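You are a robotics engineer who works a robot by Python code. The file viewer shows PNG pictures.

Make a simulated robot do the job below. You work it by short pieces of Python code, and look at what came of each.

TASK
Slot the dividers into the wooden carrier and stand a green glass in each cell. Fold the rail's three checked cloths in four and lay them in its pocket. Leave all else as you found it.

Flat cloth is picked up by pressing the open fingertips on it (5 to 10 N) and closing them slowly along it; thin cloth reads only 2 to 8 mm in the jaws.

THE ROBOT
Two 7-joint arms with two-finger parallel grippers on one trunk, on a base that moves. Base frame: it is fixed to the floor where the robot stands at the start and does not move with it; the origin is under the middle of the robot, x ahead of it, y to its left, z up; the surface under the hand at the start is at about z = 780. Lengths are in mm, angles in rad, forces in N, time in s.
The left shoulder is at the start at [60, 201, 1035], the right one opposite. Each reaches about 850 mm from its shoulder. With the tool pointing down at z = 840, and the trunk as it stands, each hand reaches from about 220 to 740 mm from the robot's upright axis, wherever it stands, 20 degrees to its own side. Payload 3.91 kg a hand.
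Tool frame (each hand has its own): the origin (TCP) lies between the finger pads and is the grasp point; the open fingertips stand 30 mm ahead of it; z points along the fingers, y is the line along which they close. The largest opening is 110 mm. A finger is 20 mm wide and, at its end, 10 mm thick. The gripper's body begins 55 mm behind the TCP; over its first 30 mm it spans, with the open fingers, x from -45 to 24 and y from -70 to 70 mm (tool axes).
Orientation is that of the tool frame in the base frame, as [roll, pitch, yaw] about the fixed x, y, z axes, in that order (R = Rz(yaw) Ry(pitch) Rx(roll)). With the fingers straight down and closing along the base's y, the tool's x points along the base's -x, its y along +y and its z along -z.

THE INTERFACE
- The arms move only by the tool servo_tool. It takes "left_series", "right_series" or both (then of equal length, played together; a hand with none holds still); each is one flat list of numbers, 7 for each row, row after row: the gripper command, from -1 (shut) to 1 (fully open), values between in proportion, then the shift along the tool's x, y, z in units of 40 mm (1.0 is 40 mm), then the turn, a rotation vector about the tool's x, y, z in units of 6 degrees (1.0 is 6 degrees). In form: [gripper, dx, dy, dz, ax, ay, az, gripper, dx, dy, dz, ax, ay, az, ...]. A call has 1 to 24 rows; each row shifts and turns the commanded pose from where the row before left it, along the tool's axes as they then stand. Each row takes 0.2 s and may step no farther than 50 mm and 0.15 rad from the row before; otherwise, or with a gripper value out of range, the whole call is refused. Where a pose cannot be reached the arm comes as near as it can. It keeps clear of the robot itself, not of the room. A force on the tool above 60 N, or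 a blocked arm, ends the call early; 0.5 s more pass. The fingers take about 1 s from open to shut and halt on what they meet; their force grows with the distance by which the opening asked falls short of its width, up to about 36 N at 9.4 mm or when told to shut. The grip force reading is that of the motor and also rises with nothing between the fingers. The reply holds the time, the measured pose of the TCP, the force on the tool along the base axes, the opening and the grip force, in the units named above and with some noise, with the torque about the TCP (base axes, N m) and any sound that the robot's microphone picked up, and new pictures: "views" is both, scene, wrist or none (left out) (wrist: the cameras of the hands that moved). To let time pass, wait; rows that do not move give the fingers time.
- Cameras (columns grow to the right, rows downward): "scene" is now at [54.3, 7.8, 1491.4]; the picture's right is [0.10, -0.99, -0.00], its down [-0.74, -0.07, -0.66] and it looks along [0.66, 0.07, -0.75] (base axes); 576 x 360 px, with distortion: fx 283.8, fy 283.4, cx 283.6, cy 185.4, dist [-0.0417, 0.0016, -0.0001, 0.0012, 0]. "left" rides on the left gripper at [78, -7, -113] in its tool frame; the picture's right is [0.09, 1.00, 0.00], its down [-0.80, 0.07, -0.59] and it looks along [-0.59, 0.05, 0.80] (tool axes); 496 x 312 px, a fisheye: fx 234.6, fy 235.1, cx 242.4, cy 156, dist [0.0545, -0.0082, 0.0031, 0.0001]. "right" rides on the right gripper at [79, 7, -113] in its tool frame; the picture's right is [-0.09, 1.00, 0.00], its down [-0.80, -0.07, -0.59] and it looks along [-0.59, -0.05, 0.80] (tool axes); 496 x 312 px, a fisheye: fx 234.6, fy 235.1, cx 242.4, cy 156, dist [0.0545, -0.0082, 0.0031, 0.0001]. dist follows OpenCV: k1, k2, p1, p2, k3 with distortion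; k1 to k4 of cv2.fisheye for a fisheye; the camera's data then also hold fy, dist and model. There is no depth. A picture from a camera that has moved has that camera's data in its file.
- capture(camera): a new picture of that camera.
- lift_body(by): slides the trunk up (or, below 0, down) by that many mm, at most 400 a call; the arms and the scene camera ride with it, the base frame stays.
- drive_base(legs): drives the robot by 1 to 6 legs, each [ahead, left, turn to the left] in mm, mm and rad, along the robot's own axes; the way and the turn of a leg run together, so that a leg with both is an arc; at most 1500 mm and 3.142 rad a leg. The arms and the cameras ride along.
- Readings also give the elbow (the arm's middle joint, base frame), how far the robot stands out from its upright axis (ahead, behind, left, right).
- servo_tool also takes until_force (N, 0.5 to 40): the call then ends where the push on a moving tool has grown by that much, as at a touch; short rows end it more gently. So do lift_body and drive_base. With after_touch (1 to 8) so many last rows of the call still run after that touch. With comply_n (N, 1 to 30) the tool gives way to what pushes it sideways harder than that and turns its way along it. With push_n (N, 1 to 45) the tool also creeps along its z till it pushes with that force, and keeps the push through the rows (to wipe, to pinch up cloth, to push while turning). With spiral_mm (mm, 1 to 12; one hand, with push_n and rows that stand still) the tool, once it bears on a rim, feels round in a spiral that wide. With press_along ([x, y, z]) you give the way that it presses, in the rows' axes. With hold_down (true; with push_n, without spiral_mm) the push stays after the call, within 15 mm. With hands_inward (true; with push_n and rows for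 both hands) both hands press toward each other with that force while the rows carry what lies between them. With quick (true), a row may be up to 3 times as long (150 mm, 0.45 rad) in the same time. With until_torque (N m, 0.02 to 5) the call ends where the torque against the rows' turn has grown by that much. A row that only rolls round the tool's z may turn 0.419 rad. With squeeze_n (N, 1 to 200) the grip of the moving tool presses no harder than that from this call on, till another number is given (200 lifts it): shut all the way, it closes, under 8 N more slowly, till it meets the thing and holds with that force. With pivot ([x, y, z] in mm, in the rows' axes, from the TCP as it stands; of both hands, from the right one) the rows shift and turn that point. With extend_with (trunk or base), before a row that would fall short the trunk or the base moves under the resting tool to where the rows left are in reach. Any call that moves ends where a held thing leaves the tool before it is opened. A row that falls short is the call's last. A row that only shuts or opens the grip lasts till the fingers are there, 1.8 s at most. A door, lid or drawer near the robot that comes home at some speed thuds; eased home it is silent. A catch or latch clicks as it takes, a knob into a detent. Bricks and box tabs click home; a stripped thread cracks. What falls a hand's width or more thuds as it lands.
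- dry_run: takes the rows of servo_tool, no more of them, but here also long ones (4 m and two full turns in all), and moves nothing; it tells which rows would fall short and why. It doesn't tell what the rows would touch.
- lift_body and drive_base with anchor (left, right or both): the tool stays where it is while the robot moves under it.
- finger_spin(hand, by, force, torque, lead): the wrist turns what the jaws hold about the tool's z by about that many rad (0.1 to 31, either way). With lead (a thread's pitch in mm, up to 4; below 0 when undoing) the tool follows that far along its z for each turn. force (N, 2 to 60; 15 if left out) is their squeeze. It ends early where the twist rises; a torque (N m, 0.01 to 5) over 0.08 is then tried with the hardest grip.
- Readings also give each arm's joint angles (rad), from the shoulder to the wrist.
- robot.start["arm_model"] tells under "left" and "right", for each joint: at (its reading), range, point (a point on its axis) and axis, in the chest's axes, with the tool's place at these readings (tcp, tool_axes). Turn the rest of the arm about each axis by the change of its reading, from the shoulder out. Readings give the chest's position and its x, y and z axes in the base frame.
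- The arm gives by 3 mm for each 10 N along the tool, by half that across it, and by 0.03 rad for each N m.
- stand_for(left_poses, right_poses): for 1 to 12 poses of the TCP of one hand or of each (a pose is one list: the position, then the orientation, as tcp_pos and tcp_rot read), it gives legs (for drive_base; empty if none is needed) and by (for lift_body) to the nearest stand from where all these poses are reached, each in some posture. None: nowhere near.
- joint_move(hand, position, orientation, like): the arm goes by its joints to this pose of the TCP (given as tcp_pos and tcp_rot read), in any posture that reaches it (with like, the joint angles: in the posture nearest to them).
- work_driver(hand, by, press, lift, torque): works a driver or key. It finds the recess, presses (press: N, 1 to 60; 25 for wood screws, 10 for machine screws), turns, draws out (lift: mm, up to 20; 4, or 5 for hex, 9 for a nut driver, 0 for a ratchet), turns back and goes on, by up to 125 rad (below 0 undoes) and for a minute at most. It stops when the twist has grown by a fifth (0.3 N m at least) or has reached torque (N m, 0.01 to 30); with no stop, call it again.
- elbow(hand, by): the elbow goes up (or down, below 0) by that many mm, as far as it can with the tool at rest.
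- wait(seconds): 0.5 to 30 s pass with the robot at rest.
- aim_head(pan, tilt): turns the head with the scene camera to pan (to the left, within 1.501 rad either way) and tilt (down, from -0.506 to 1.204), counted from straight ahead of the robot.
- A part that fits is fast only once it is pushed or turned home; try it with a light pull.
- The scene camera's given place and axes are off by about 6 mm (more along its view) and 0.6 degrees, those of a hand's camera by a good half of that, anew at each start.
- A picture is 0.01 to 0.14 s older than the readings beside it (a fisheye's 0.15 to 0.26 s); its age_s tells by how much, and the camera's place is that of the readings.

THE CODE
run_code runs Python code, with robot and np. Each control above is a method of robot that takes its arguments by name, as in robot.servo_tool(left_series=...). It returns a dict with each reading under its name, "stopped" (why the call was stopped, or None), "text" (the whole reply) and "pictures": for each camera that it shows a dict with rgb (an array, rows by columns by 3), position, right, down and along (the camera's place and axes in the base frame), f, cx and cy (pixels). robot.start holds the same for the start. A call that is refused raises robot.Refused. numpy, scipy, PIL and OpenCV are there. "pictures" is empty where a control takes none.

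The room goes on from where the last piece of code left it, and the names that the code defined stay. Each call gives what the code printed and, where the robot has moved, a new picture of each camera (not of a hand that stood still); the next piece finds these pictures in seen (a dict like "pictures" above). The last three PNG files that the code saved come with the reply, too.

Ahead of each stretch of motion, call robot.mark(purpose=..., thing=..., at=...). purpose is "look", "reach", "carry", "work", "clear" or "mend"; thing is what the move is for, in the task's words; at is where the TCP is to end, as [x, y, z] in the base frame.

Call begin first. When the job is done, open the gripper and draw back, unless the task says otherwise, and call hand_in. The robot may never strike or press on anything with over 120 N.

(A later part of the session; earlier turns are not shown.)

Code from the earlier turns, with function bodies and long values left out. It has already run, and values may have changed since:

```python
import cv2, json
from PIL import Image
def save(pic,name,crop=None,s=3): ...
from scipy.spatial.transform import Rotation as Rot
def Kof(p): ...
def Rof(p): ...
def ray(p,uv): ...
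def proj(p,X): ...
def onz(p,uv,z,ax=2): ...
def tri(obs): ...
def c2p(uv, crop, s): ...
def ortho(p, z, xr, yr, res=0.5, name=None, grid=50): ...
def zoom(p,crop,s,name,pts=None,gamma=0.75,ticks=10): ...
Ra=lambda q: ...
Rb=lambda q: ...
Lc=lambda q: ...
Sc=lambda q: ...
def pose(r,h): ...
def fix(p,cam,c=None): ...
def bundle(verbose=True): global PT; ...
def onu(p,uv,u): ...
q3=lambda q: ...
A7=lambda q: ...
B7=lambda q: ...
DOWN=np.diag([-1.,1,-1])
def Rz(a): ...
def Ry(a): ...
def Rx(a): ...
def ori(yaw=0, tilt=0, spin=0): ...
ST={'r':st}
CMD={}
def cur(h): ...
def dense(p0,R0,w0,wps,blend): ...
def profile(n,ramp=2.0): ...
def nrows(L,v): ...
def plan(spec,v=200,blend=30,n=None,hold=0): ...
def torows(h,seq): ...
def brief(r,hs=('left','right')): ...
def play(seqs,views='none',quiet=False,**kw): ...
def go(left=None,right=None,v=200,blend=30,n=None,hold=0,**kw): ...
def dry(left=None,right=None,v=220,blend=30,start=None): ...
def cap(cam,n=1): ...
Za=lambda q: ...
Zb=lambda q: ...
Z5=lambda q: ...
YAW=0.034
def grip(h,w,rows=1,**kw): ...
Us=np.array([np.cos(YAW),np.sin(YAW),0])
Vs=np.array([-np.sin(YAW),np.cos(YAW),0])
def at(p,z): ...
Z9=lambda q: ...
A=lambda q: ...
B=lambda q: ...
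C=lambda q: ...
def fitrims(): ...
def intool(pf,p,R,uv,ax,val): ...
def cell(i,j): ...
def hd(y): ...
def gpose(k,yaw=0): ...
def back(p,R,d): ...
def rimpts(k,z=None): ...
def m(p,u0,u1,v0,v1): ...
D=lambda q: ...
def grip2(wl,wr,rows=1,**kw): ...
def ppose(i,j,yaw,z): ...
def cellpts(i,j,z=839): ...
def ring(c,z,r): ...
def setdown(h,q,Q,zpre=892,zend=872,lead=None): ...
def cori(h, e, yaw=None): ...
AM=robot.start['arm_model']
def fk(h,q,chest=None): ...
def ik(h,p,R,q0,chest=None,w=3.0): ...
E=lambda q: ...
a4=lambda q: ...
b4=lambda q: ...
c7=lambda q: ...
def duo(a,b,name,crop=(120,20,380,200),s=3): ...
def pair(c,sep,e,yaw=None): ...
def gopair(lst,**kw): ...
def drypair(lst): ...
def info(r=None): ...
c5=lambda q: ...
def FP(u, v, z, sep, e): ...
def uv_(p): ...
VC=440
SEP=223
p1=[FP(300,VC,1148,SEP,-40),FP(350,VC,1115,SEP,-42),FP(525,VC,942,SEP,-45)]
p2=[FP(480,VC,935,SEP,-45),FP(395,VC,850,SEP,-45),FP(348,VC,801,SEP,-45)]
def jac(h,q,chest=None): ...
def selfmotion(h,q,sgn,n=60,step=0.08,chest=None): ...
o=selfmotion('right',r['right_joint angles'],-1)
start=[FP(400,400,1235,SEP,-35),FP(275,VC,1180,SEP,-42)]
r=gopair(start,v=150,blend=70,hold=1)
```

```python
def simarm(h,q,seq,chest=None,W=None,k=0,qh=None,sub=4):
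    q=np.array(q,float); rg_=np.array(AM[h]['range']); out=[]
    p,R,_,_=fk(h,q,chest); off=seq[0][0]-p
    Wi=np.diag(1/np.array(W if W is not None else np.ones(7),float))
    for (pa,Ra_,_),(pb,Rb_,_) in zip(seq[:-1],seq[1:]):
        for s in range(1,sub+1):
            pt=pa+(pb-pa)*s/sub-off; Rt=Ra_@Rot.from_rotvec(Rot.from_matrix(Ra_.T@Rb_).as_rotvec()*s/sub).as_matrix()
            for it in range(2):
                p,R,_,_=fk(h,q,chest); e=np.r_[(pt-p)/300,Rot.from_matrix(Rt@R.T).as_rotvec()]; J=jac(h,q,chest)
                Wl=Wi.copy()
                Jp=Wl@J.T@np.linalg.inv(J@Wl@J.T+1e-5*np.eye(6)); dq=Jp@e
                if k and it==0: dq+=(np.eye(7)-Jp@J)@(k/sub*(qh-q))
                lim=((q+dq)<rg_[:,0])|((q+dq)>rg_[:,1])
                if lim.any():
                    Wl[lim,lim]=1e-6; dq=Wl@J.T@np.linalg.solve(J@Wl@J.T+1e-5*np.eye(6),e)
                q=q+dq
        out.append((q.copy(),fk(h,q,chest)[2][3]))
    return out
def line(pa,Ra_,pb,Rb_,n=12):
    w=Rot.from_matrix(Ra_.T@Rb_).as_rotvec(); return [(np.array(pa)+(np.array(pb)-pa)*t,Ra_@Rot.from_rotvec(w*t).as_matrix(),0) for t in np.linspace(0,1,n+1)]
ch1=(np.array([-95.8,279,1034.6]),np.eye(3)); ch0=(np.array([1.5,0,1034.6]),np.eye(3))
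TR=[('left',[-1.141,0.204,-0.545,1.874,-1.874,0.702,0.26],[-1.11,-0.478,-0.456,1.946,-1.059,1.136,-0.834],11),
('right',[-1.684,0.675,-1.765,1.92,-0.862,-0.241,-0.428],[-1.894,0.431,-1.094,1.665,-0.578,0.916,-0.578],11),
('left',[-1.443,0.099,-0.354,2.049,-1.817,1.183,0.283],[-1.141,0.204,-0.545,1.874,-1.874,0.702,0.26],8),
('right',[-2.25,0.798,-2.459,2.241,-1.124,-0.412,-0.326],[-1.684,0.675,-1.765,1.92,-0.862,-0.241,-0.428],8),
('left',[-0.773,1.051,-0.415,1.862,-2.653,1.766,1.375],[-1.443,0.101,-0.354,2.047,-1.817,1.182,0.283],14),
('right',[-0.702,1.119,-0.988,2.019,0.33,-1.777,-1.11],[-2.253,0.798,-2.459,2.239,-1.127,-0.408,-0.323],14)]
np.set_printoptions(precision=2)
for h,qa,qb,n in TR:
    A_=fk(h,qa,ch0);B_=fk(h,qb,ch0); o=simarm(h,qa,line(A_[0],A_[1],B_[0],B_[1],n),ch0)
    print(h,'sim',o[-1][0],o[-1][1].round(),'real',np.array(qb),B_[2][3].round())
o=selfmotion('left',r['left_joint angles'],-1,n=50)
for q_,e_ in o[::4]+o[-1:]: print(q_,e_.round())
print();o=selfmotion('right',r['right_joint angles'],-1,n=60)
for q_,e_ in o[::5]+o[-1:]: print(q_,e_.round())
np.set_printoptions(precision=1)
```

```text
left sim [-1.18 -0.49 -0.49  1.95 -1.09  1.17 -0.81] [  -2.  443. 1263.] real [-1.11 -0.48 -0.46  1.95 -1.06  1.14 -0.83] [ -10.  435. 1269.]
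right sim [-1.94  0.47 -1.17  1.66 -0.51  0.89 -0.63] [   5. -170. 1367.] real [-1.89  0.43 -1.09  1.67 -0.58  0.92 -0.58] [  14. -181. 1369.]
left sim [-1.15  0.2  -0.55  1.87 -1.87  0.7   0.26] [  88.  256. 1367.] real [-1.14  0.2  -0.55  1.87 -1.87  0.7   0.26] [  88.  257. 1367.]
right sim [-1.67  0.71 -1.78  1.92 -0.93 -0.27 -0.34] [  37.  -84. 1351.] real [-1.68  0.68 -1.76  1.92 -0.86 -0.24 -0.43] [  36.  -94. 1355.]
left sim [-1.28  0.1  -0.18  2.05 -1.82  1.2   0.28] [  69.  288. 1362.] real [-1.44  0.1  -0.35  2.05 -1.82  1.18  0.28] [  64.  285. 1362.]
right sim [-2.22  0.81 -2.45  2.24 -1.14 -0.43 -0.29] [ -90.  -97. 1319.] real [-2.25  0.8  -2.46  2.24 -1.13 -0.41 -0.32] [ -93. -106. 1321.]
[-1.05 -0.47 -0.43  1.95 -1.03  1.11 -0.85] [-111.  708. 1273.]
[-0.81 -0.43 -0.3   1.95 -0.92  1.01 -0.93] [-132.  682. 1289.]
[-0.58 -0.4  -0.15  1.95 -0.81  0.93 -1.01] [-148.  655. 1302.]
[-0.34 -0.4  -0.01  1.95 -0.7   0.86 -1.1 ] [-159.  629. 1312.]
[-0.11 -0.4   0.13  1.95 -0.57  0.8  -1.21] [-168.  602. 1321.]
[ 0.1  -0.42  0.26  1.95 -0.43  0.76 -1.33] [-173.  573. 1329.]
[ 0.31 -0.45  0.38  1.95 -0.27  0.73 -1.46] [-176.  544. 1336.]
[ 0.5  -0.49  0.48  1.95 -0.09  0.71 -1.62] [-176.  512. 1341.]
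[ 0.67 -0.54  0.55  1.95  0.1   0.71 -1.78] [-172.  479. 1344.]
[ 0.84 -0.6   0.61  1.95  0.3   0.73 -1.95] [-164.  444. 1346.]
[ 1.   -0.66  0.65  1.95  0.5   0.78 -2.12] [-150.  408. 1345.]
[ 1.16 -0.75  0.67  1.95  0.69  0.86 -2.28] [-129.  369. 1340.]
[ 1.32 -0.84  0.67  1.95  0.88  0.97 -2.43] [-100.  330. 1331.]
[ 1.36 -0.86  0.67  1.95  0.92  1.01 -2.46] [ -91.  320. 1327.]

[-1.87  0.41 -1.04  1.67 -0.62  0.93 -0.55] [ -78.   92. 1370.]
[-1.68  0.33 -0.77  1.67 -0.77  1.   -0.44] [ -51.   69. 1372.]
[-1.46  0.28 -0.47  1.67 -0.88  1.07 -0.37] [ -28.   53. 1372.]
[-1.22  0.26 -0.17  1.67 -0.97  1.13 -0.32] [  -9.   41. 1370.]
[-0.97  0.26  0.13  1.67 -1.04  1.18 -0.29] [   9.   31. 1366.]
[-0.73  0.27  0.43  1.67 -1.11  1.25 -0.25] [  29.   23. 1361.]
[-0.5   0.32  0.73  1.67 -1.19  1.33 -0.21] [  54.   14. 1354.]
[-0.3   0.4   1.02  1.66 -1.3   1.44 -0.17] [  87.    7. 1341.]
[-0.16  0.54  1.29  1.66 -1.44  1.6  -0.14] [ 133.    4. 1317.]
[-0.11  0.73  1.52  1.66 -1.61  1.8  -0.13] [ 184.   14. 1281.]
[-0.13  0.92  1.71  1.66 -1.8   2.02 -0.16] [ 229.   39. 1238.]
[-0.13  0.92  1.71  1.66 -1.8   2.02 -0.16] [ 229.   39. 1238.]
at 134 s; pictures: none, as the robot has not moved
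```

```python
robot.mark(purpose="mend",thing="left elbow off the wall",at=r['left_tcp_pos'])
r=robot.elbow(hand='left',by=62); ST['r']=r; brief(r); info()
def segd(a,b,c,d):
    t=np.linspace(0,1,9)[:,None]; P=a+(b-a)*t; Q=c+(d-c)*t; return np.linalg.norm(P[:,None]-Q[None],axis=2).min()
def chest_now(): return (np.array(ST['r']['chest position']),np.array(ST['r']['chest axes']).T)
def sim(left=None,right=None,state=None,v=200,blend=30,chest=None,verbose=True):
    # state: {h:(q,p,R)}
    chest=chest or chest_now()
    state=dict(state) if state else {h:(np.array(ST['r'][h+'_joint angles']),*pose(ST['r'],h)) for h in('left','right')}
    spec={h:w for h,w in (('left',left),('right',right)) if w is not None}
    for h in spec: CMD[h]=state[h][1:]
    try: seqs=plan(spec,v,blend)
    finally: CMD.clear()
    n=len(next(iter(seqs.values()))); Q={}
    for h in('left','right'):
        if h in seqs:
            o=simarm(h,state[h][0],[(state[h][1],state[h][2],0)]+seqs[h],chest,sub=3); Q[h]=np.array([x[0] for x in o]); state[h]=(Q[h][-1],seqs[h][-1][0],seqs[h][-1][1])
        else: Q[h]=np.tile(state[h][0],(n,1))
    K={h:[fk(h,q,chest) for q in Q[h]] for h in Q}
    dm=1e9
    for a,b in zip(K['left'],K['right']):
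        A_=[a[2][1],a[2][3],a[2][5],a[0]-55*a[1][:,2]];B_=[b[2][1],b[2][3],b[2][5],b[0]-55*b[1][:,2]]
        dm=min(dm,min(segd(A_[i],A_[i+1],B_[j],B_[j+1]) for i in range(3) for j in range(3)))
    if verbose:
        for h in seqs:
            rg_=np.array(AM[h]['range']); mg=np.minimum(Q[h]-rg_[:,0],rg_[:,1]-Q[h]).min(0); E_=np.array([k[2][3] for k in K[h]]); W_=np.array([k[2][5] for k in K[h]])
            err=np.linalg.norm(K[h][-1][0]-seqs[h][-1][0])
            print(' ',h[0],'q',np.round(Q[h][-1],2).tolist(),'minmargin %.2f j%d'%(mg.min(),mg.argmin()+1),'E',E_[-1].round().tolist(),'Ey[%d,%d] Ezmin %d Exmax %d'%(E_[:,1].min(),E_[:,1].max(),E_[:,2].min(),E_[:,0].max()),'W',W_[-1].round().tolist(),'dqmax %.2f err %.0f'%(np.abs(np.diff(Q[h],axis=0)).max() if n>1 else 0,err))
        print('  arms apart %d, rows %d'%(dm,n))
    return state
def simpair(lst,**kw):
    P=[pair(*a) for a in lst]; return sim(left=[a[0] for a in P],right=[a[1] for a in P],**kw)
s1=simpair([FP(280,VC,1178,SEP,-40)]); s2=simpair(p1,state=s1); s3=simpair(p2,state=s2)
```

```text
left pos [ 297.6  539.6 1227. ] rot [2.236, 0.005, 1.609] F [0.4, 0.3, -0.2] T [-0.03, -0.01, -0.03] w 2.2 gf 36.1
right pos [ 303.8  319.5 1228.4] rot [-2.243, -0.002, -1.536] F [0.1, -0.3, 0.4] T [-0.01, 0.04, 0.03] w 2.5 gf 36.4
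t 136.4 stopped None ['the left forearm leant on something, up to 9 N', 'stops so far: 1']
J [0.042, -0.414, 0.229, 1.946, -0.468, 0.77, -1.292] [-1.894, 0.431, -1.094, 1.667, -0.579, 0.913, -0.578] E [-171.0, 581.0, 1328.0] [-83.0, 98.0, 1369.0] base [-94.0, 275.3, -0.003] out [430.0, 290.0, 370.0, 290.0] chest [-96.6, 279.5, 1034.7]
  l q [-0.02, -0.61, 0.11, 2.09, -0.41, 0.82, -1.41] minmargin 0.56 j4 E [-230.0, 581.0, 1294.0] Ey[580,581] Ezmin 1294 Exmax -190 W [79.0, 555.0, 1330.0] dqmax 0.10 err 2
  r q [-2.07, 0.44, -1.11, 1.78, -0.59, 0.96, -0.41] minmargin 0.18 j1 E [-109.0, 92.0, 1366.0] Ey[91,96] Ezmin 1365 Exmax -92 W [87.0, 332.0, 1329.0] dqmax 0.09 err 2
  arms apart 220, rows 3
  l q [0.08, 0.44, -0.08, 1.85, -1.53, 0.14, -0.35] minmargin 0.50 j4 E [108.0, 596.0, 1317.0] Ey[580,605] Ezmin 1299 Exmax 107 W [338.0, 564.0, 1109.0] dqmax 0.22 err 2
  r q [-1.07, 1.04, -0.72, 1.52, -0.41, 0.29, -0.59] minmargin 0.21 j1 E [101.0, 258.0, 1284.0] Ey[99,258] Ezmin 1284 Exmax 101 W [345.0, 341.0, 1108.0] dqmax 0.15 err 2
  arms apart 222, rows 11
  l q [1.13, 0.81, 0.76, 2.45, -2.85, 0.83, 0.39] minmargin 0.01 j5 E [68.0, 768.0, 1179.0] Ey[596,768] Ezmin 1178 Exmax 99 W [161.0, 558.0, 968.0] dqmax 0.35 err 2
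  r q [-1.59, 1.43, -0.86, 2.05, -0.15, -0.16, -0.23] minmargin 0.60 j4 E [-43.0, 377.0, 1193.0] Ey[262,376] Ezmin 1193 Exmax 88 W [168.0, 335.0, 967.0] dqmax 0.11 err 2
  arms apart 158, rows 8
at 137 s; pictures: scene
```

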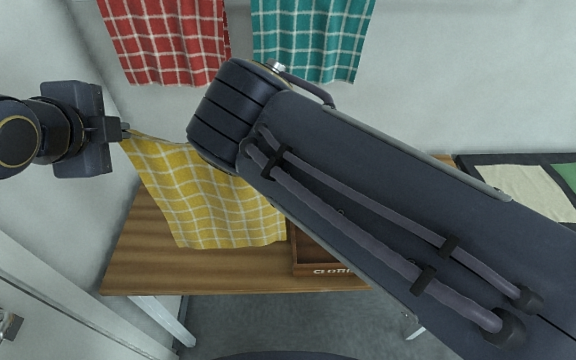

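```python
def state_now(): return {h:(np.array(ST['r'][h+'_joint angles']),*pose(ST['r'],h)) for h in('left','right')}
def swing(state,h,sgn,dz,chest=None):
    chest=chest or chest_now(); z0=fk(h,state[h][0],chest)[2][3][2]
    for q_,e_ in selfmotion(h,state[h][0],sgn,n=90,chest=chest):
        if (e_[2]-z0-dz)*np.sign(dz)>=0: break
    s=dict(state); s[h]=(q_,)+state[h][1:]; print('swing',h,q_.round(2).tolist(),e_.round()); return s
for dz in (None,-30,-60):
  for (ea,eb,ec) in ((-45,-65,-75),(-45,-70,-85)):
    print('---',dz,ea,eb,ec)
    s0=state_now() if dz is None else swing(state_now(),'right',-1,dz)
    s2=simpair([FP(285,VC,1172,SEP,ea),FP(305,VC,1146,SEP,ea),FP(350,VC,1115,SEP,ea-5),FP(525,VC,942,SEP,eb)],state=s0)
    s3=simpair([FP(480,VC,935,SEP,eb),FP(395,VC,850,SEP,ec),FP(348,VC,801,SEP,ec)],state=s2)
```

```text
--- None -45 -65 -75
  l q [0.13, 0.53, 0.06, 1.54, -0.54, 0.66, -1.33] minmargin 0.58 j4 E [131.0, 601.0, 1302.0] Ey[582,601] Ezmin 1302 Exmax 131 W [405.0, 566.0, 1156.0] dqmax 0.14 err 2
  r q [-0.86, 1.03, -0.55, 1.2, -0.06, 0.79, -1.05] minmargin 0.29 j1 E [150.0, 224.0, 1275.0] Ey[96,223] Ezmin 1274 Exmax 149 W [412.0, 343.0, 1155.0] dqmax 0.17 err 2
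  arms apart 220, rows 12
  l q [0.05, 0.52, -0.24, 2.14, -0.8, 0.22, -1.06] minmargin 0.52 j4 E [129.0, 589.0, 1308.0] Ey[589,604] Ezmin 1307 Exmax 129 W [266.0, 561.0, 1029.0] dqmax 0.13 err 2
  r q [-1.04, 1.05, -0.5, 1.79, 0.0, 0.4, -0.89] minmargin 0.86 j4 E [110.0, 256.0, 1281.0] Ey[223,256] Ezmin 1280 Exmax 139 W [274.0, 339.0, 1028.0] dqmax 0.14 err 2
  arms apart 222, rows 8
--- None -45 -70 -85
  l q [0.12, 0.57, 0.06, 1.45, -0.5, 0.79, -1.38] minmargin 0.58 j4 E [143.0, 599.0, 1295.0] Ey[582,601] Ezmin 1295 Exmax 142 W [424.0, 566.0, 1164.0] dqmax 0.14 err 2
  r q [-0.82, 1.06, -0.52, 1.1, -0.01, 0.92, -1.1] minmargin 0.29 j1 E [163.0, 221.0, 1265.0] Ey[96,221] Ezmin 1265 Exmax 162 W [431.0, 344.0, 1163.0] dqmax 0.17 err 2
  arms apart 220, rows 12
  l q [0.16, 0.55, -0.07, 1.99, -0.62, 0.51, -1.24] minmargin 0.66 j4 E [138.0, 606.0, 1295.0] Ey[600,606] Ezmin 1295 Exmax 138 W [306.0, 562.0, 1036.0] dqmax 0.13 err 2
  r q [-0.92, 1.05, -0.43, 1.66, 0.08, 0.63, -1.02] minmargin 1.00 j4 E [139.0, 239.0, 1273.0] Ey[220,238] Ezmin 1273 Exmax 152 W [314.0, 340.0, 1035.0] dqmax 0.14 err 2
  arms apart 222, rows 8
--- -30 -45 -65 -75
swing right [-0.27, 0.42, 1.08, 1.67, -1.32, 1.46, -0.17] [  94.    6. 1337.]
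  l q [0.13, 0.53, 0.06, 1.54, -0.54, 0.66, -1.33] minmargin 0.58 j4 E [131.0, 601.0, 1302.0] Ey[582,601] Ezmin 1302 Exmax 131 W [405.0, 566.0, 1156.0] dqmax 0.14 err 2
  r q [-0.16, 1.12, 0.83, 1.2, -1.39, 1.24, -0.46] minmargin 0.48 j6 E [261.0, 73.0, 1191.0] Ey[9,72] Ezmin 1191 Exmax 260 W [412.0, 343.0, 1155.0] dqmax 0.11 err 2
  arms apart 220, rows 12
  l q [0.05, 0.52, -0.24, 2.14, -0.8, 0.22, -1.06] minmargin 0.52 j4 E [129.0, 589.0, 1308.0] Ey[589,604] Ezmin 1307 Exmax 129 W [266.0, 561.0, 1029.0] dqmax 0.13 err 2
  r q [-0.11, 1.16, 0.75, 1.79, -1.5, 1.09, 0.09] minmargin 0.77 j6 E [268.0, 63.0, 1174.0] Ey[53,67] Ezmin 1174 Exmax 268 W [274.0, 339.0, 1028.0] dqmax 0.14 err 2
  arms apart 222, rows 8
--- -30 -45 -70 -85
swing right [-0.27, 0.42, 1.08, 1.67, -1.32, 1.46, -0.17] [  94.    6. 1337.]
  l q [0.12, 0.57, 0.06, 1.45, -0.5, 0.79, -1.38] minmargin 0.58 j4 E [143.0, 599.0, 1295.0] Ey[582,601] Ezmin 1295 Exmax 142 W [424.0, 566.0, 1164.0] dqmax 0.14 err 2
  r q [-0.18, 1.15, 0.85, 1.1, -1.31, 1.32, -0.55] minmargin 0.48 j6 E [265.0, 81.0, 1183.0] Ey[9,80] Ezmin 1182 Exmax 264 W [431.0, 344.0, 1163.0] dqmax 0.13 err 2
  arms apart 220, rows 12
  l q [0.16, 0.55, -0.07, 1.99, -0.62, 0.51, -1.24] minmargin 0.66 j4 E [138.0, 606.0, 1295.0] Ey[600,606] Ezmin 1295 Exmax 138 W [306.0, 562.0, 1036.0] dqmax 0.13 err 2
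  r q [-0.07, 1.2, 0.8, 1.66, -1.3, 1.16, -0.13] minmargin 0.70 j6 E [275.0, 55.0, 1157.0] Ey[53,73] Ezmin 1156 Exmax 275 W [314.0, 340.0, 1035.0] dqmax 0.14 err 2
  arms apart 222, rows 8
--- -60 -45 -65 -75
swing right [-0.13, 0.61, 1.39, 1.67, -1.5, 1.67, -0.13] [ 152.    7. 1304.]
  l q [0.13, 0.53, 0.06, 1.54, -0.54, 0.66, -1.33] minmargin 0.58 j4 E [131.0, 601.0, 1302.0] Ey[582,601] Ezmin 1302 Exmax 131 W [405.0, 566.0, 1156.0] dqmax 0.14 err 2
  r q [-0.08, 1.23, 1.08, 1.2, -1.6, 1.39, -0.44] minmargin 0.28 j6 E [279.0, 61.0, 1149.0] Ey[11,61] Ezmin 1149 Exmax 278 W [412.0, 343.0, 1155.0] dqmax 0.11 err 2
  arms apart 220, rows 12
  l q [0.05, 0.52, -0.24, 2.14, -0.8, 0.22, -1.06] minmargin 0.52 j4 E [129.0, 589.0, 1308.0] Ey[589,604] Ezmin 1307 Exmax 129 W [266.0, 561.0, 1029.0] dqmax 0.13 err 2
  r q [0.04, 1.33, 0.99, 1.79, -1.67, 1.32, 0.08] minmargin 0.61 j6 E [288.0, 37.0, 1108.0] Ey[34,55] Ezmin 1108 Exmax 288 W [274.0, 339.0, 1028.0] dqmax 0.14 err 2
  arms apart 222, rows 8
--- -60 -45 -70 -85
swing right [-0.13, 0.61, 1.39, 1.67, -1.5, 1.67, -0.13] [ 152.    7. 1304.]
  l q [0.12, 0.57, 0.06, 1.45, -0.5, 0.79, -1.38] minmargin 0.58 j4 E [143.0, 599.0, 1295.0] Ey[582,601] Ezmin 1295 Exmax 142 W [424.0, 566.0, 1164.0] dqmax 0.14 err 2
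  r q [-0.1, 1.26, 1.1, 1.1, -1.53, 1.45, -0.53] minmargin 0.27 j6 E [281.0, 71.0, 1144.0] Ey[11,71] Ezmin 1144 Exmax 280 W [431.0, 344.0, 1163.0] dqmax 0.13 err 2
  arms apart 220, rows 12
  l q [0.16, 0.55, -0.07, 1.99, -0.62, 0.51, -1.24] minmargin 0.66 j4 E [138.0, 606.0, 1295.0] Ey[600,606] Ezmin 1295 Exmax 138 W [306.0, 562.0, 1036.0] dqmax 0.13 err 2
  r q [0.06, 1.36, 1.04, 1.66, -1.5, 1.37, -0.09] minmargin 0.55 j6 E [291.0, 34.0, 1094.0] Ey[34,63] Ezmin 1094 Exmax 290 W [314.0, 340.0, 1035.0] dqmax 0.14 err 2
  arms apart 222, rows 8
at 137 s; pictures: none, as the robot has not moved
```

```python
robot.mark(purpose="mend",thing="right elbow out from before the head",at=r['right_tcp_pos'])
r=robot.elbow(hand='right',by=-32); ST['r']=r; brief(r); info()
```

```text
left pos [ 297.5  539.8 1227.1] rot [2.236, 0.007, 1.609] F [0.3, 0.2, -0.4] T [-0.01, -0.04, -0.01] w 2.2 gf 35.9
right pos [ 303.7  319.8 1228.7] rot [-2.243, -0.002, -1.534] F [0.0, -0.5, 0.6] T [0.0, 0.04, 0.04] w 2.5 gf 36.7
t 138.1 stopped None ['stops so far: 1']
J [0.04, -0.414, 0.227, 1.944, -0.469, 0.771, -1.292] [-2.039, 0.724, -1.522, 1.665, -0.031, 0.813, -0.991] E [-171.0, 582.0, 1327.0] [-138.0, 179.0, 1341.0] base [-94.0, 275.3, -0.003] out [430.0, 290.0, 370.0, 290.0] chest [-96.7, 279.7, 1034.4]
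at 138 s; pictures: scene
```

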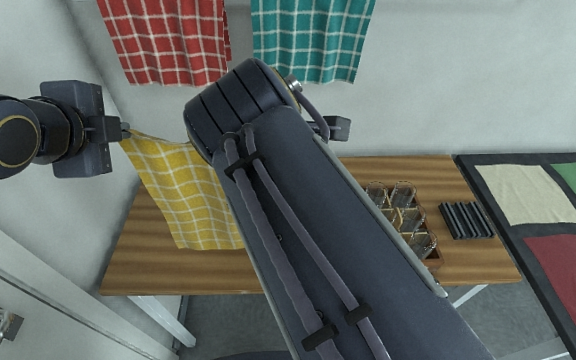

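```python
r=robot.elbow(hand='right',by=60); ST['r']=r; brief(r); info()
o=selfmotion('right',r['right_joint angles'],-1,n=12,step=0.05); print([e_.round(1).tolist() for q_,e_ in o[::2]]); print(fk('right',r['right_joint angles'])[2][3])
ea,eb,ec=-45,-62,-70
s2=simpair([FP(285,VC,1172,SEP,ea),FP(305,VC,1146,SEP,ea),FP(350,VC,1115,SEP,ea-5),FP(525,VC,942,SEP,eb)])
s3=simpair([FP(480,VC,935,SEP,eb),FP(395,VC,850,SEP,ec),FP(348,VC,801,SEP,ec)],state=s2)
```

```text
left pos [ 297.8  539.5 1227.1] rot [2.236, 0.007, 1.609] F [0.0, 0.3, -0.4] T [-0.02, -0.07, -0.04] w 2.2 gf 36.4
right pos [ 304.6  319.2 1228.6] rot [-2.241, 0.0, -1.536] F [0.0, -0.4, 0.2] T [-0.01, 0.01, 0.05] w 2.5 gf 36.6
t 139.4 stopped None ['right hand out of reach, approached as far as the arm can: row 1', 'stops so far: 1']
J [0.04, -0.414, 0.227, 1.946, -0.469, 0.77, -1.29] [-1.951, 0.49, -1.211, 1.665, -0.475, 0.876, -0.654] E [-171.0, 582.0, 1328.0] [-97.0, 114.0, 1366.0] base [-94.0, 275.3, -0.003] out [430.0, 290.0, 370.0, 290.0] chest [-96.4, 279.5, 1034.8]
[[-94.5, 110.9, 1367.0], [-87.3, 102.9, 1368.8], [-80.0, 95.3, 1370.3], [-72.9, 88.4, 1371.4], [-65.9, 82.0, 1372.1], [-59.2, 76.2, 1372.6]]
[ -98.1  115.1 1366. ]
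  l q [0.13, 0.51, 0.04, 1.6, -0.58, 0.57, -1.3] minmargin 0.58 j4 E [125.0, 602.0, 1306.0] Ey[582,601] Ezmin 1305 Exmax 125 W [394.0, 566.0, 1151.0] dqmax 0.14 err 2
  r q [-0.92, 1.03, -0.62, 1.25, -0.01, 0.71, -1.06] minmargin 0.23 j1 E [138.0, 234.0, 1277.0] Ey[111,234] Ezmin 1277 Exmax 137 W [402.0, 343.0, 1151.0] dqmax 0.17 err 2
  arms apart 220, rows 12
  l q [-0.12, 0.54, -0.47, 2.2, -0.9, 0.02, -0.94] minmargin 0.45 j4 E [136.0, 560.0, 1314.0] Ey[560,601] Ezmin 1311 Exmax 135 W [247.0, 561.0, 1023.0] dqmax 0.15 err 2
  r q [-1.13, 1.07, -0.57, 1.85, 0.06, 0.3, -0.89] minmargin 0.80 j4 E [88.0, 275.0, 1279.0] Ey[234,274] Ezmin 1279 Exmax 127 W [255.0, 338.0, 1023.0] dqmax 0.13 err 2
  arms apart 222, rows 8
at 139 s; pictures: scene
```

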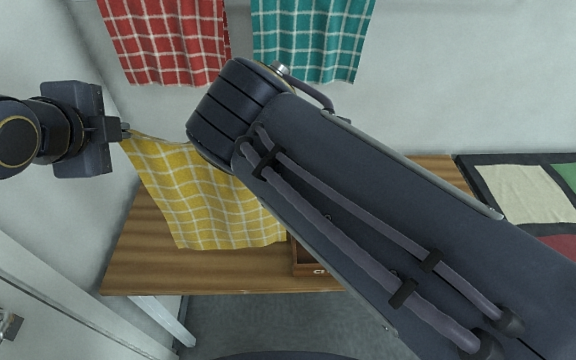

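```python
ea,eb,ec=-45,-65,-75
p1=[FP(288,VC,1172,SEP,ea),FP(305,VC,1146,SEP,ea),FP(350,VC,1115,SEP,ea-5),FP(525,VC,942,SEP,eb)]
p2=[FP(480,VC,935,SEP,eb),FP(395,VC,850,SEP,ec),FP(348,VC,801,SEP,ec)]
d=drypair(p1+p2); s2=simpair(p1); s3=simpair(p2,state=s2)
if 'every row is in reach' in d['text']:
    robot.mark(purpose="work",thing="yellow checked cloth",at=pair(*p1[-1])[1][0].tolist())
    r=gopair(p1,v=120,blend=20,hold=1); info()
```

```text
every row is in reach
  l q [0.13, 0.53, 0.05, 1.54, -0.54, 0.65, -1.34] minmargin 0.57 j4 E [131.0, 601.0, 1302.0] Ey[582,601] Ezmin 1302 Exmax 131 W [405.0, 566.0, 1156.0] dqmax 0.13 err 2
  r q [-0.89, 1.04, -0.6, 1.2, 0.01, 0.79, -1.09] minmargin 0.24 j1 E [146.0, 232.0, 1273.0] Ey[112,231] Ezmin 1273 Exmax 145 W [413.0, 343.0, 1156.0] dqmax 0.18 err 2
  arms apart 220, rows 12
  l q [0.05, 0.52, -0.24, 2.14, -0.8, 0.22, -1.07] minmargin 0.52 j4 E [130.0, 589.0, 1308.0] Ey[589,603] Ezmin 1308 Exmax 129 W [266.0, 561.0, 1029.0] dqmax 0.13 err 2
  r q [-1.06, 1.06, -0.53, 1.79, 0.09, 0.41, -0.96] minmargin 0.86 j4 E [105.0, 262.0, 1280.0] Ey[231,262] Ezmin 1279 Exmax 135 W [274.0, 339.0, 1029.0] dqmax 0.14 err 2
  arms apart 222, rows 8
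left pos [493.1 568.8 968.7] rot [2.705, -0.002, 1.601] F [0.0, 0.1, 0.1] T [-0.02, -0.05, 0.0] w 2.2 gf 35.9
right pos [501.2 345.5 968.3] rot [-2.707, -0.002, -1.536] F [-0.4, -0.2, 0.2] T [0.0, -0.07, 0.0] w 2.5 gf 36.4
t 144.6 stopped None ["left joints allow a turn about the tool's z of: [1.92, -5.411]", "right joints allow a turn about the tool's z of: [4.712, -2.269]", 'stops so far: 1']
J [0.141, 0.52, 0.073, 1.552, -0.559, 0.654, -1.326] [-0.892, 1.038, -0.606, 1.204, 0.009, 0.782, -1.087] E [131.0, 602.0, 1302.0] [146.0, 230.0, 1274.0] base [-94.0, 275.3, -0.003] out [630.0, 290.0, 390.0, 300.0] chest [-94.7, 280.0, 1034.5]
at 145 s; pictures: scene, right, left
```

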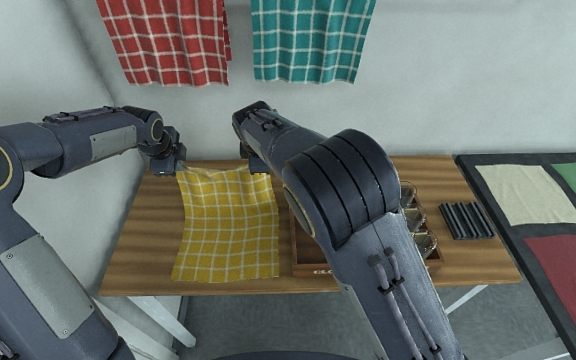

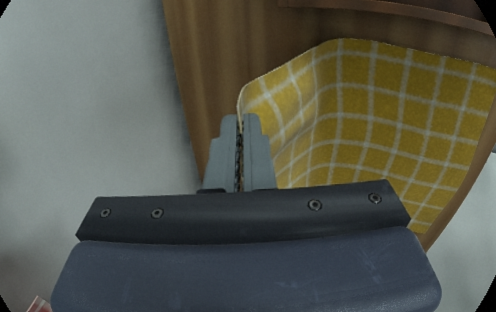

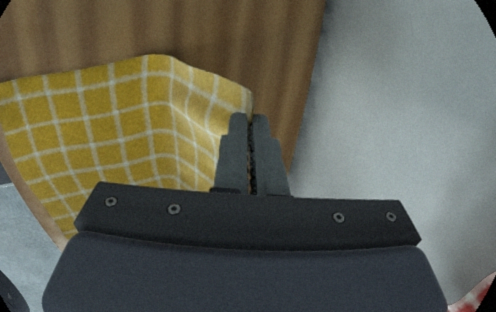

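```python
def orthos(p,z,ur,vr,res=0.5,grid=20,lab=40):
    us=np.arange(ur[1],ur[0],-res); vs=np.arange(vr[1],vr[0],-res)
    V,U=np.meshgrid(vs,us); W=U.reshape(-1,1)*Us+V.reshape(-1,1)*Vs+[0,0,z]
    uv=proj(p,W).astype(np.float32).reshape(U.shape+(2,))
    im=cv2.remap((255*(p['rgb']/255.)**0.8).astype(np.uint8),uv[...,0],uv[...,1],cv2.INTER_CUBIC); ov=im.copy()
    for x in np.arange(np.ceil(ur[0]/grid)*grid,ur[1],grid):
        r_=int(round((ur[1]-x)/res)); cv2.line(ov,(0,r_),(im.shape[1],r_),(0,0,255),1)
    for y in np.arange(np.ceil(vr[0]/grid)*grid,vr[1],grid):
        c=int(round((vr[1]-y)/res)); cv2.line(ov,(c,0),(c,im.shape[0]),(0,0,255),1)
    im=cv2.addWeighted(im,0.8,ov,0.2,0)
    for x in np.arange(np.ceil(ur[0]/lab)*lab,ur[1],lab): cv2.putText(im,str(int(x)),(2,int(round((ur[1]-x)/res))+4),0,0.45,(255,255,255),1)
    for y in np.arange(np.ceil(vr[0]/lab)*lab,vr[1],lab): cv2.putText(im,str(int(y)),(int(round((vr[1]-y)/res))-13,12),0,0.45,(255,255,255),1)
    return im
def look3(z=782,ur=(220,580),vr=(230,630),res=0.45,cams=('scene','left','right'),n=3):
    out={}
    for c,nm in zip(cams,'abc'):
        out[c]=fix(cap(c,n),c); Image.fromarray(orthos(out[c],z,ur,vr,res)).save(nm+'.png')
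    return out
V1=look3()
```

```text
at 145 s; pictures: a.png, b.png, c.png
```

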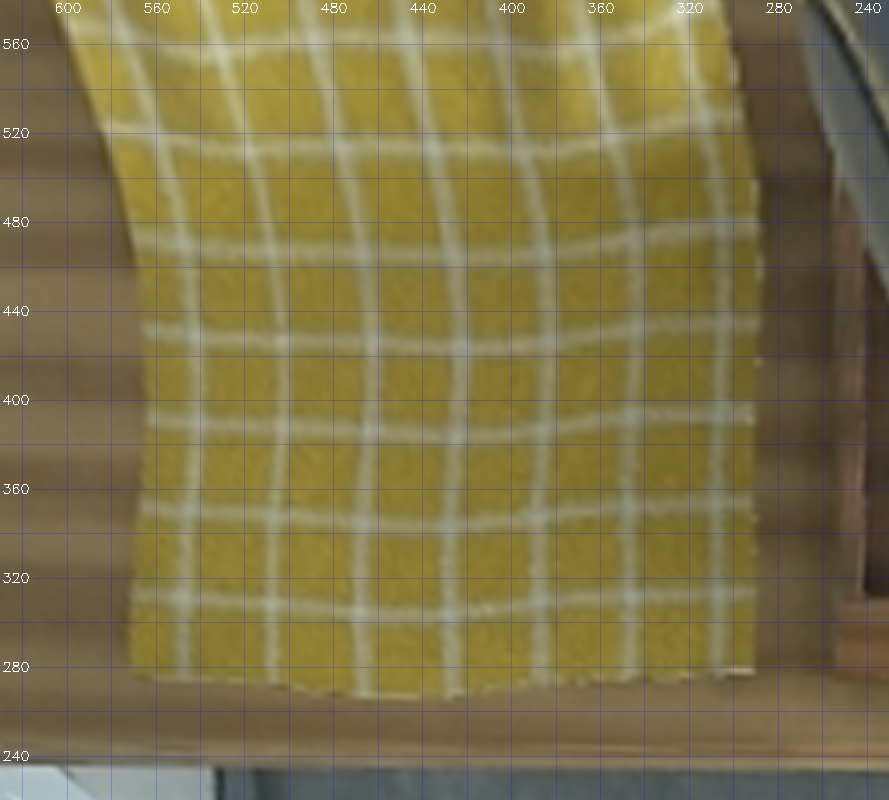

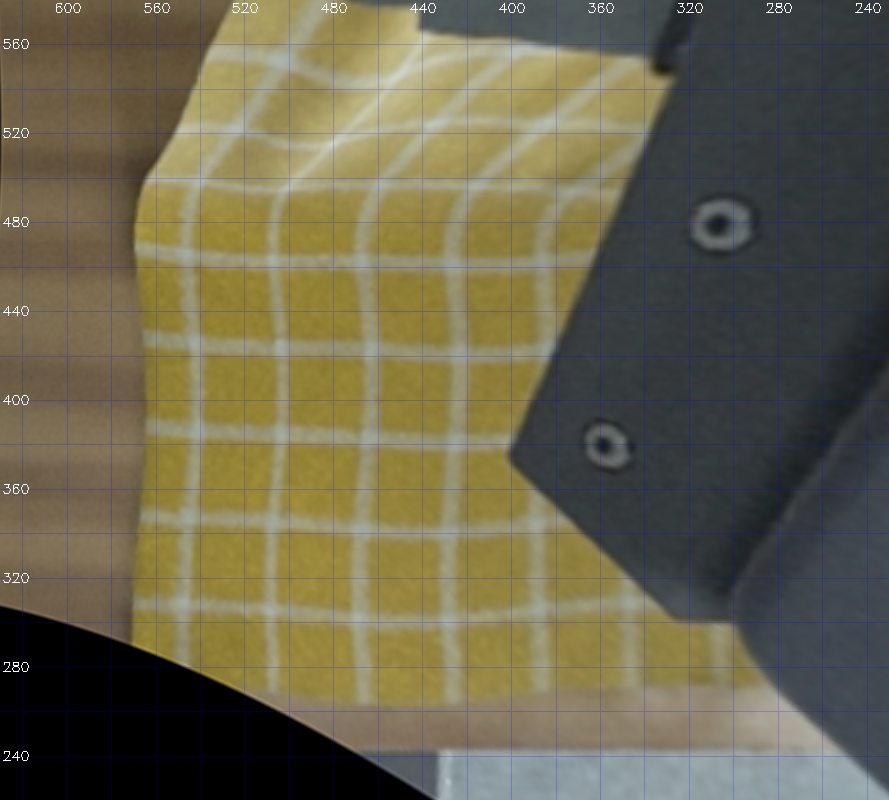

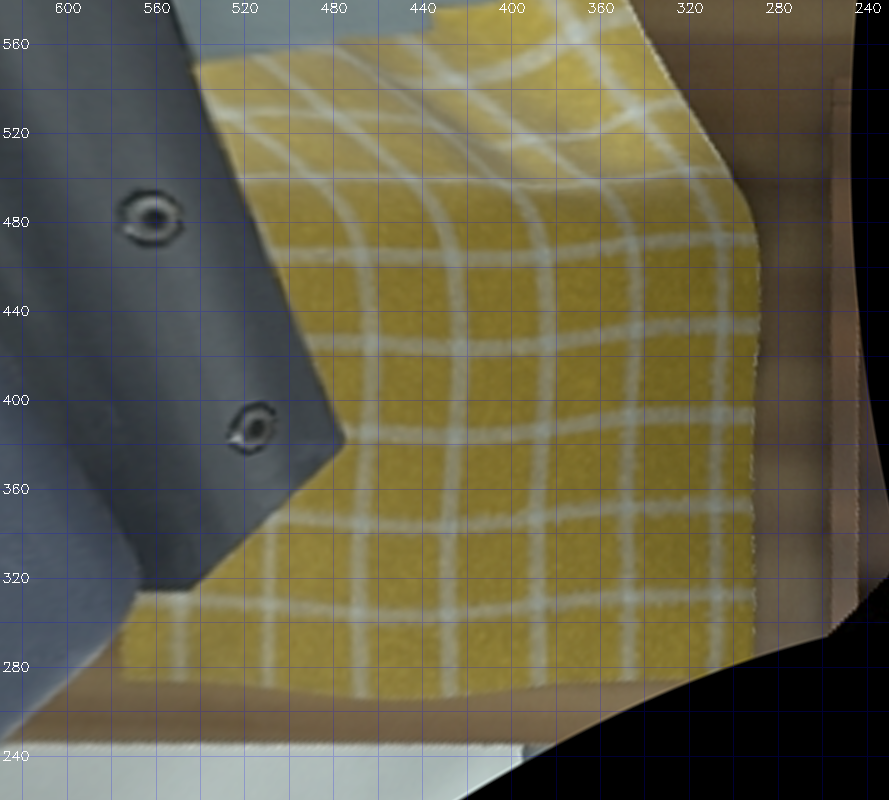

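```python
p2=[FP(478,430,940,232,-65),FP(390,427,878,234,-72),FP(332,427,818,234,-77),FP(306,427,797,234,-77)]
d=drypair(p2); s3=simpair(p2)
if 'every row is in reach' in d['text']:
    robot.mark(purpose="work",thing="yellow checked cloth",at=pair(*p2[-1])[1][0].tolist())
    r=gopair(p2,v=120,blend=25,hold=1); info()
    V2=look3()
```

```text
every row is in reach
  l q [-0.01, 0.48, -0.31, 2.26, -0.93, 0.18, -0.92] minmargin 0.39 j4 E [121.0, 582.0, 1317.0] Ey[581,603] Ezmin 1307 Exmax 121 W [233.0, 552.0, 1027.0] dqmax 0.13 err 2
  r q [-1.1, 1.0, -0.52, 1.94, 0.09, 0.35, -0.96] minmargin 0.71 j4 E [93.0, 253.0, 1294.0] Ey[222,252] Ezmin 1282 Exmax 136 W [241.0, 319.0, 1027.0] dqmax 0.16 err 2
  arms apart 225, rows 9
left pos [280.4 552.6 827.1] rot [2.92, 0.0, 1.606] F [0.1, -0.9, 0.1] T [0.0, -0.03, 0.0] w 2.2 gf 36.1
right pos [288.9 319.8 826.8] rot [-2.918, 0.0, -1.534] F [0.1, 0.6, 0.1] T [0.05, -0.03, 0.01] w 2.5 gf 36.2
t 147.6 stopped None ["left joints allow a turn about the tool's z of: [2.443, -5.934]", "right joints allow a turn about the tool's z of: [4.887, -3.142]", 'stops so far: 1']
J [-0.01, 0.48, -0.304, 2.258, -0.929, 0.183, -0.913] [-1.087, 0.995, -0.511, 1.937, 0.07, 0.347, -0.944] E [120.0, 581.0, 1317.0] [95.0, 249.0, 1294.0] base [-94.0, 275.3, -0.003] out [430.0, 290.0, 380.0, 300.0] chest [-95.4, 279.9, 1034.8]
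at 148 s; pictures: scene, right, left, a.png, b.png, c.png
```

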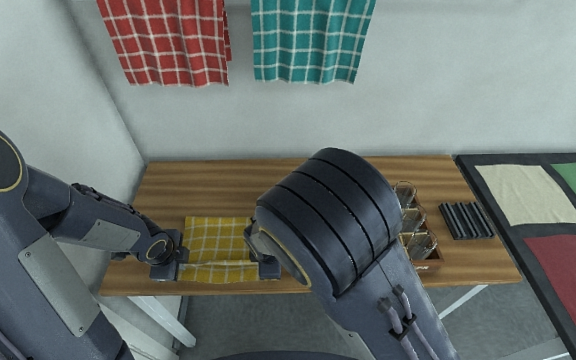

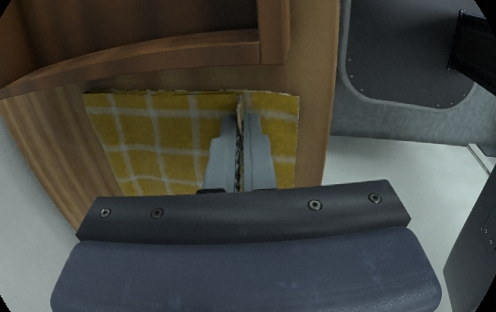

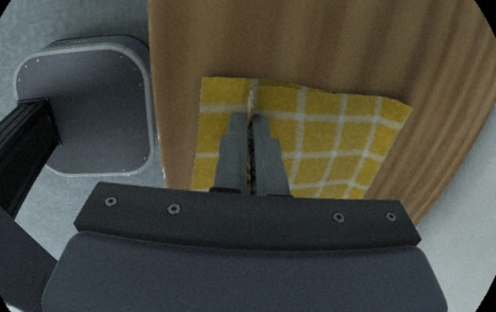

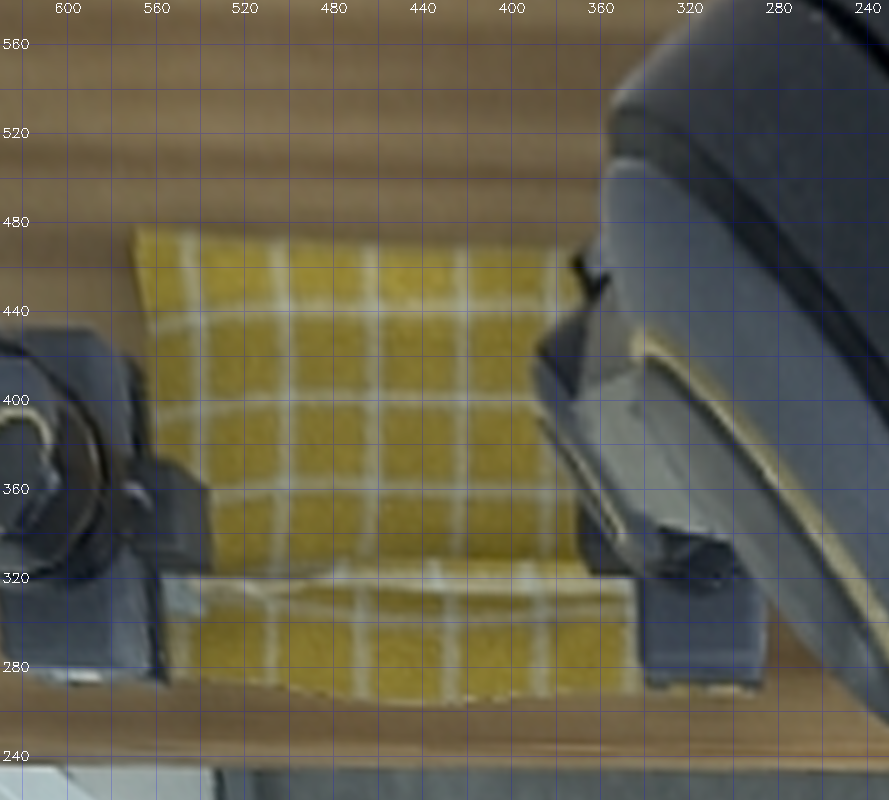

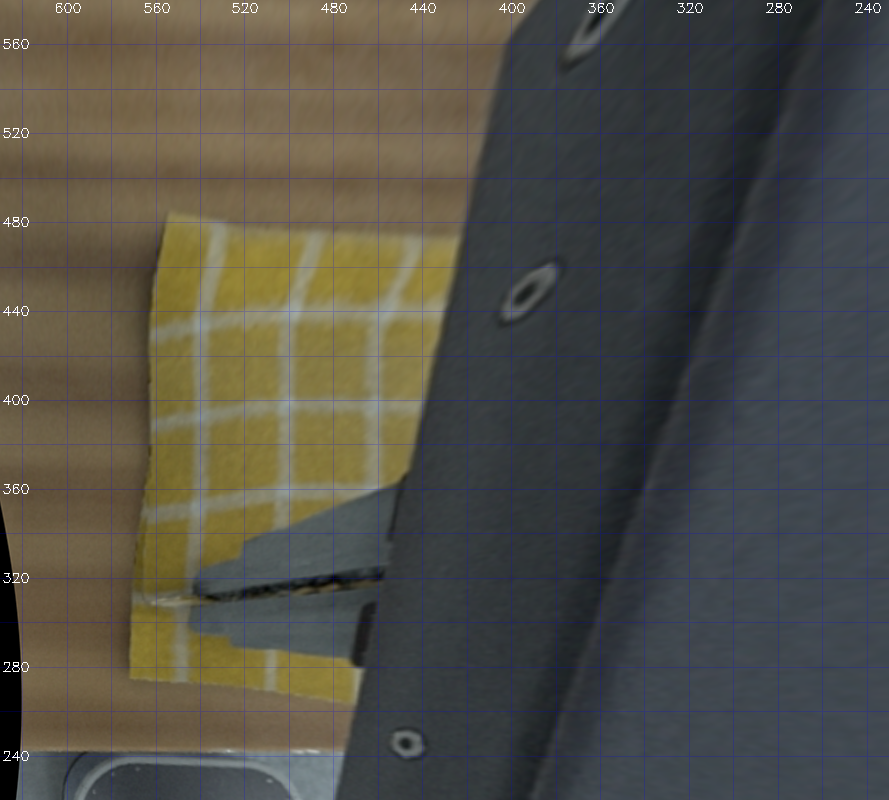

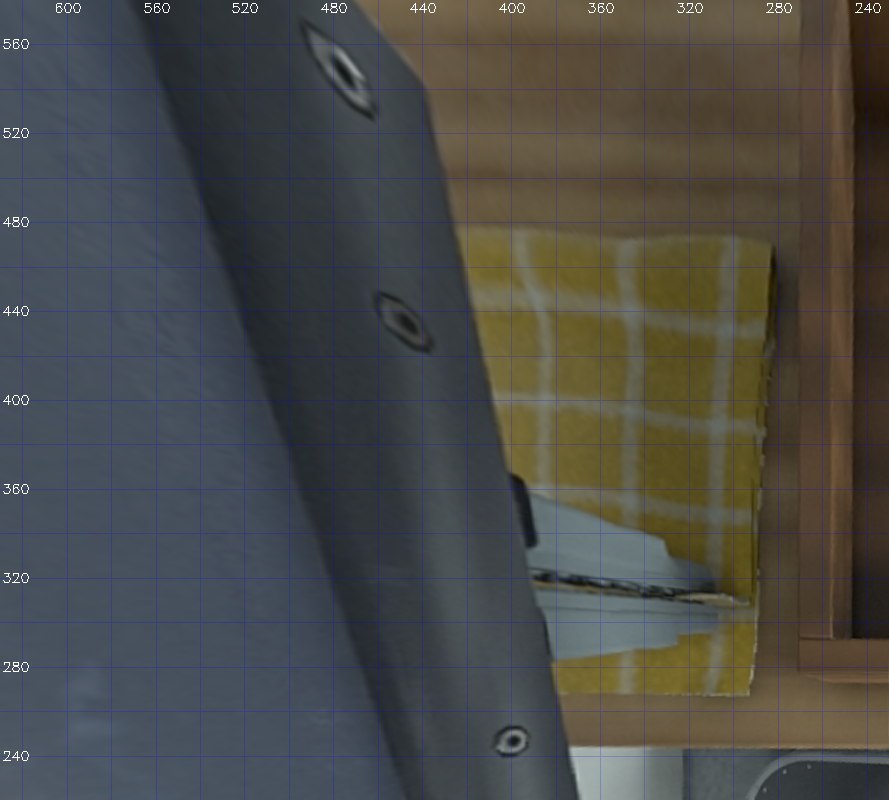

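```python
robot.mark(purpose="clear",thing="yellow checked cloth",at=pair(*FP(262,427,860,234,-80))[1][0].tolist())
rel=[FP(262,427,803,234,-79),FP(258,427,850,234,-82)]
s=simpair(rel); d=drypair(rel)
def TP(u,v,z,lean=0,far=False): # fingertip point; closing along v; lean>0: body leans to the left
    R=Rz(YAW)@Rx(-np.radians(lean))@Rz(np.pi if far else 0)@DOWN; return (u*Us+v*Vs+[0,0,z]-30*R[:,2],R)
def tand(lst,un=295,uf=440):
    return dict(left=[TP(un+du,v,z,l)+(w,) for du,v,z,l,w in lst],right=[TP(uf+du,v,z,l,True)+(w,) for du,v,z,l,w in lst])
s1=sim(left=[TP(295,427,840)],state=s)
np.set_printoptions(precision=2)
cands=[]
for q0 in ([-0.1,1.1,0.7,1.5,-1.0,1.2,2.5],[-0.1,1.1,0.7,1.5,-1.0,1.2,-2.5],[-0.4,0.9,0.2,1.5,-0.5,1.0,2.5],[-0.4,0.9,0.2,1.5,-0.5,1.0,-2.5],[-0.1,1.1,0.7,1.5,2.0,-1.2,0],[-0.4,0.9,0.2,1.5,2.5,-1.0,0]):
    p_,R_=TP(440,427,840,0,True); qq,er=ik('right',p_,R_,np.array(q0)); print(qq,round(er,1),fk('right',qq)[2][3].round())
    if er<2: cands.append(qq)
np.set_printoptions(precision=1)
seqA=[(0,427,783,0,50)]; seqB=[(0,427,960,0,0),(35,250,1000,0,0),(35,85,990,0,0),(35,80,930,0,0),(35,210,802,15,0)]
for qq in cands:
    print('---',qq.round(2).tolist()); s2=dict(s1); s2['right']=(qq,p_,R_); s2=sim(**tand(seqA),state=s2); sim(**tand(seqB),state=s2)
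```

```text
l q [0.1, 0.22, -0.12, 2.33, -0.69, 0.46, -1.17] minmargin 0.29 j4 E [38.0, 601.0, 1342.0] Ey[582,601] Ezmin 1321 Exmax 111 W [206.0, 552.0, 1083.0] dqmax 0.16 err 1
  r q [-1.19, 0.82, -0.53, 2.0, 0.07, 0.54, -0.92] minmargin 0.62 j4 E [54.0, 215.0, 1331.0] Ey[214,249] Ezmin 1299 Exmax 85 W [214.0, 318.0, 1084.0] dqmax 0.11 err 1
  arms apart 233, rows 4
every row is in reach
  l q [-0.43, 0.53, -0.31, 2.11, -0.34, 0.6, 0.48] minmargin 0.32 j4 E [120.0, 514.0, 1333.0] Ey[514,599] Ezmin 1332 Exmax 119 W [279.0, 437.0, 1076.0] dqmax 0.16 err 1
  arms apart 126, rows 15
[-1.17  1.81 -1.69  1.16  1.56  1.56  3.  ] 56.5 [  92.  389. 1064.]
[-0.41  1.38  0.64  0.87 -0.94  1.36 -2.15] 0.1 [ 267.  181. 1140.]
[-1.17  1.81 -1.69  1.16  1.56  1.56  3.  ] 56.5 [  92.  389. 1064.]
[-0.59  1.31  0.17  0.87 -0.46  1.23 -2.31] 0.1 [ 234.  218. 1179.]
[-0.42  1.38  0.63  0.87  2.22 -1.36  0.99] 0.1 [ 266.  182. 1141.]
[-0.61  1.31  0.12  0.87  2.72 -1.22  0.81] 0.1 [ 230.  223. 1182.]
--- [-0.41, 1.38, 0.64, 0.87, -0.94, 1.36, -2.15]
  l q [-0.38, 0.7, -0.32, 2.12, -0.36, 0.41, 0.5] minmargin 0.53 j4 E [167.0, 493.0, 1304.0] Ey[493,501] Ezmin 1304 Exmax 167 W [279.0, 437.0, 1019.0] dqmax 0.07 err 1
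  r q [-0.39, 1.47, 0.61, 0.88, -0.97, 1.27, -2.14] minmargin 0.59 j2 E [274.0, 185.0, 1111.0] Ey[183,185] Ezmin 1110 Exmax 273 W [425.0, 442.0, 1018.0] dqmax 0.03 err 0
  arms apart 124, rows 2
  l q [-0.49, 0.91, -0.02, 1.79, -0.14, 0.48, 0.64] minmargin 0.53 j4 E [198.0, 434.0, 1274.0] Ey[328,547] Ezmin 1273 Exmax 197 W [320.0, 282.0, 1030.0] dqmax 0.17 err 1
  r q [-0.11, 1.23, 0.52, 1.15, -1.1, 1.36, -2.26] minmargin 0.35 j7 E [279.0, 70.0, 1154.0] Ey[-57,183] Ezmin 1119 Exmax 278 W [465.0, 287.0, 1029.0] dqmax 0.09 err 0
  arms apart 70, rows 22
--- [-0.59, 1.31, 0.17, 0.87, -0.46, 1.23, -2.31]
  l q [-0.38, 0.7, -0.32, 2.12, -0.36, 0.41, 0.5] minmargin 0.53 j4 E [167.0, 493.0, 1304.0] Ey[493,501] Ezmin 1304 Exmax 167 W [279.0, 437.0, 1019.0] dqmax 0.07 err 1
  r q [-0.57, 1.4, 0.15, 0.88, -0.48, 1.13, -2.31] minmargin 0.66 j2 E [243.0, 226.0, 1151.0] Ey[222,225] Ezmin 1151 Exmax 243 W [425.0, 442.0, 1018.0] dqmax 0.04 err 0
  arms apart 115, rows 2
  l q [-0.49, 0.91, -0.02, 1.79, -0.14, 0.48, 0.64] minmargin 0.53 j4 E [198.0, 434.0, 1274.0] Ey[328,547] Ezmin 1273 Exmax 197 W [320.0, 282.0, 1030.0] dqmax 0.17 err 1
  r q [-0.37, 1.16, 0.01, 1.16, -0.64, 1.15, -2.44] minmargin 0.14 j7 E [252.0, 136.0, 1199.0] Ey[5,223] Ezmin 1159 Exmax 252 W [465.0, 287.0, 1029.0] dqmax 0.09 err 0
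  arms apart 55, rows 22
--- [-0.42, 1.38, 0.63, 0.87, 2.22, -1.36, 0.99]
  l q [-0.38, 0.7, -0.32, 2.12, -0.36, 0.41, 0.5] minmargin 0.53 j4 E [167.0, 493.0, 1304.0] Ey[493,501] Ezmin 1304 Exmax 167 W [279.0, 437.0, 1019.0] dqmax 0.07 err 1
  r q [-0.39, 1.47, 0.6, 0.88, 2.19, -1.26, 1.0] minmargin 0.59 j2 E [273.0, 186.0, 1113.0] Ey[184,186] Ezmin 1112 Exmax 272 W [425.0, 442.0, 1018.0] dqmax 0.03 err 0
  arms apart 124, rows 2
  l q [-0.49, 0.91, -0.02, 1.79, -0.14, 0.48, 0.64] minmargin 0.53 j4 E [198.0, 434.0, 1274.0] Ey[328,547] Ezmin 1273 Exmax 197 W [320.0, 282.0, 1030.0] dqmax 0.17 err 1
  r q [-0.12, 1.22, 0.5, 1.15, 2.06, -1.35, 0.88] minmargin 0.42 j6 E [278.0, 72.0, 1156.0] Ey[-55,184] Ezmin 1120 Exmax 277 W [465.0, 287.0, 1029.0] dqmax 0.09 err 0
  arms apart 70, rows 22
--- [-0.61, 1.31, 0.12, 0.87, 2.72, -1.22, 0.81]
  l q [-0.38, 0.7, -0.32, 2.12, -0.36, 0.41, 0.5] minmargin 0.53 j4 E [167.0, 493.0, 1304.0] Ey[493,501] Ezmin 1304 Exmax 167 W [279.0, 437.0, 1019.0] dqmax 0.07 err 1
  r q [-0.59, 1.4, 0.11, 0.88, 2.71, -1.12, 0.82] minmargin 0.15 j5 E [240.0, 230.0, 1154.0] Ey[227,230] Ezmin 1153 Exmax 239 W [425.0, 442.0, 1018.0] dqmax 0.04 err 0
  arms apart 114, rows 2
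  l q [-0.49, 0.91, -0.02, 1.79, -0.14, 0.48, 0.64] minmargin 0.53 j4 E [198.0, 434.0, 1274.0] Ey[328,547] Ezmin 1273 Exmax 197 W [320.0, 282.0, 1030.0] dqmax 0.17 err 1
  r q [-0.39, 1.16, -0.04, 1.16, 2.55, -1.14, 0.67] minmargin 0.11 j5 E [249.0, 143.0, 1202.0] Ey[11,228] Ezmin 1161 Exmax 249 W [465.0, 287.0, 1029.0] dqmax 0.10 err 0
  arms apart 53, rows 22
at 148 s; pictures: scene
```

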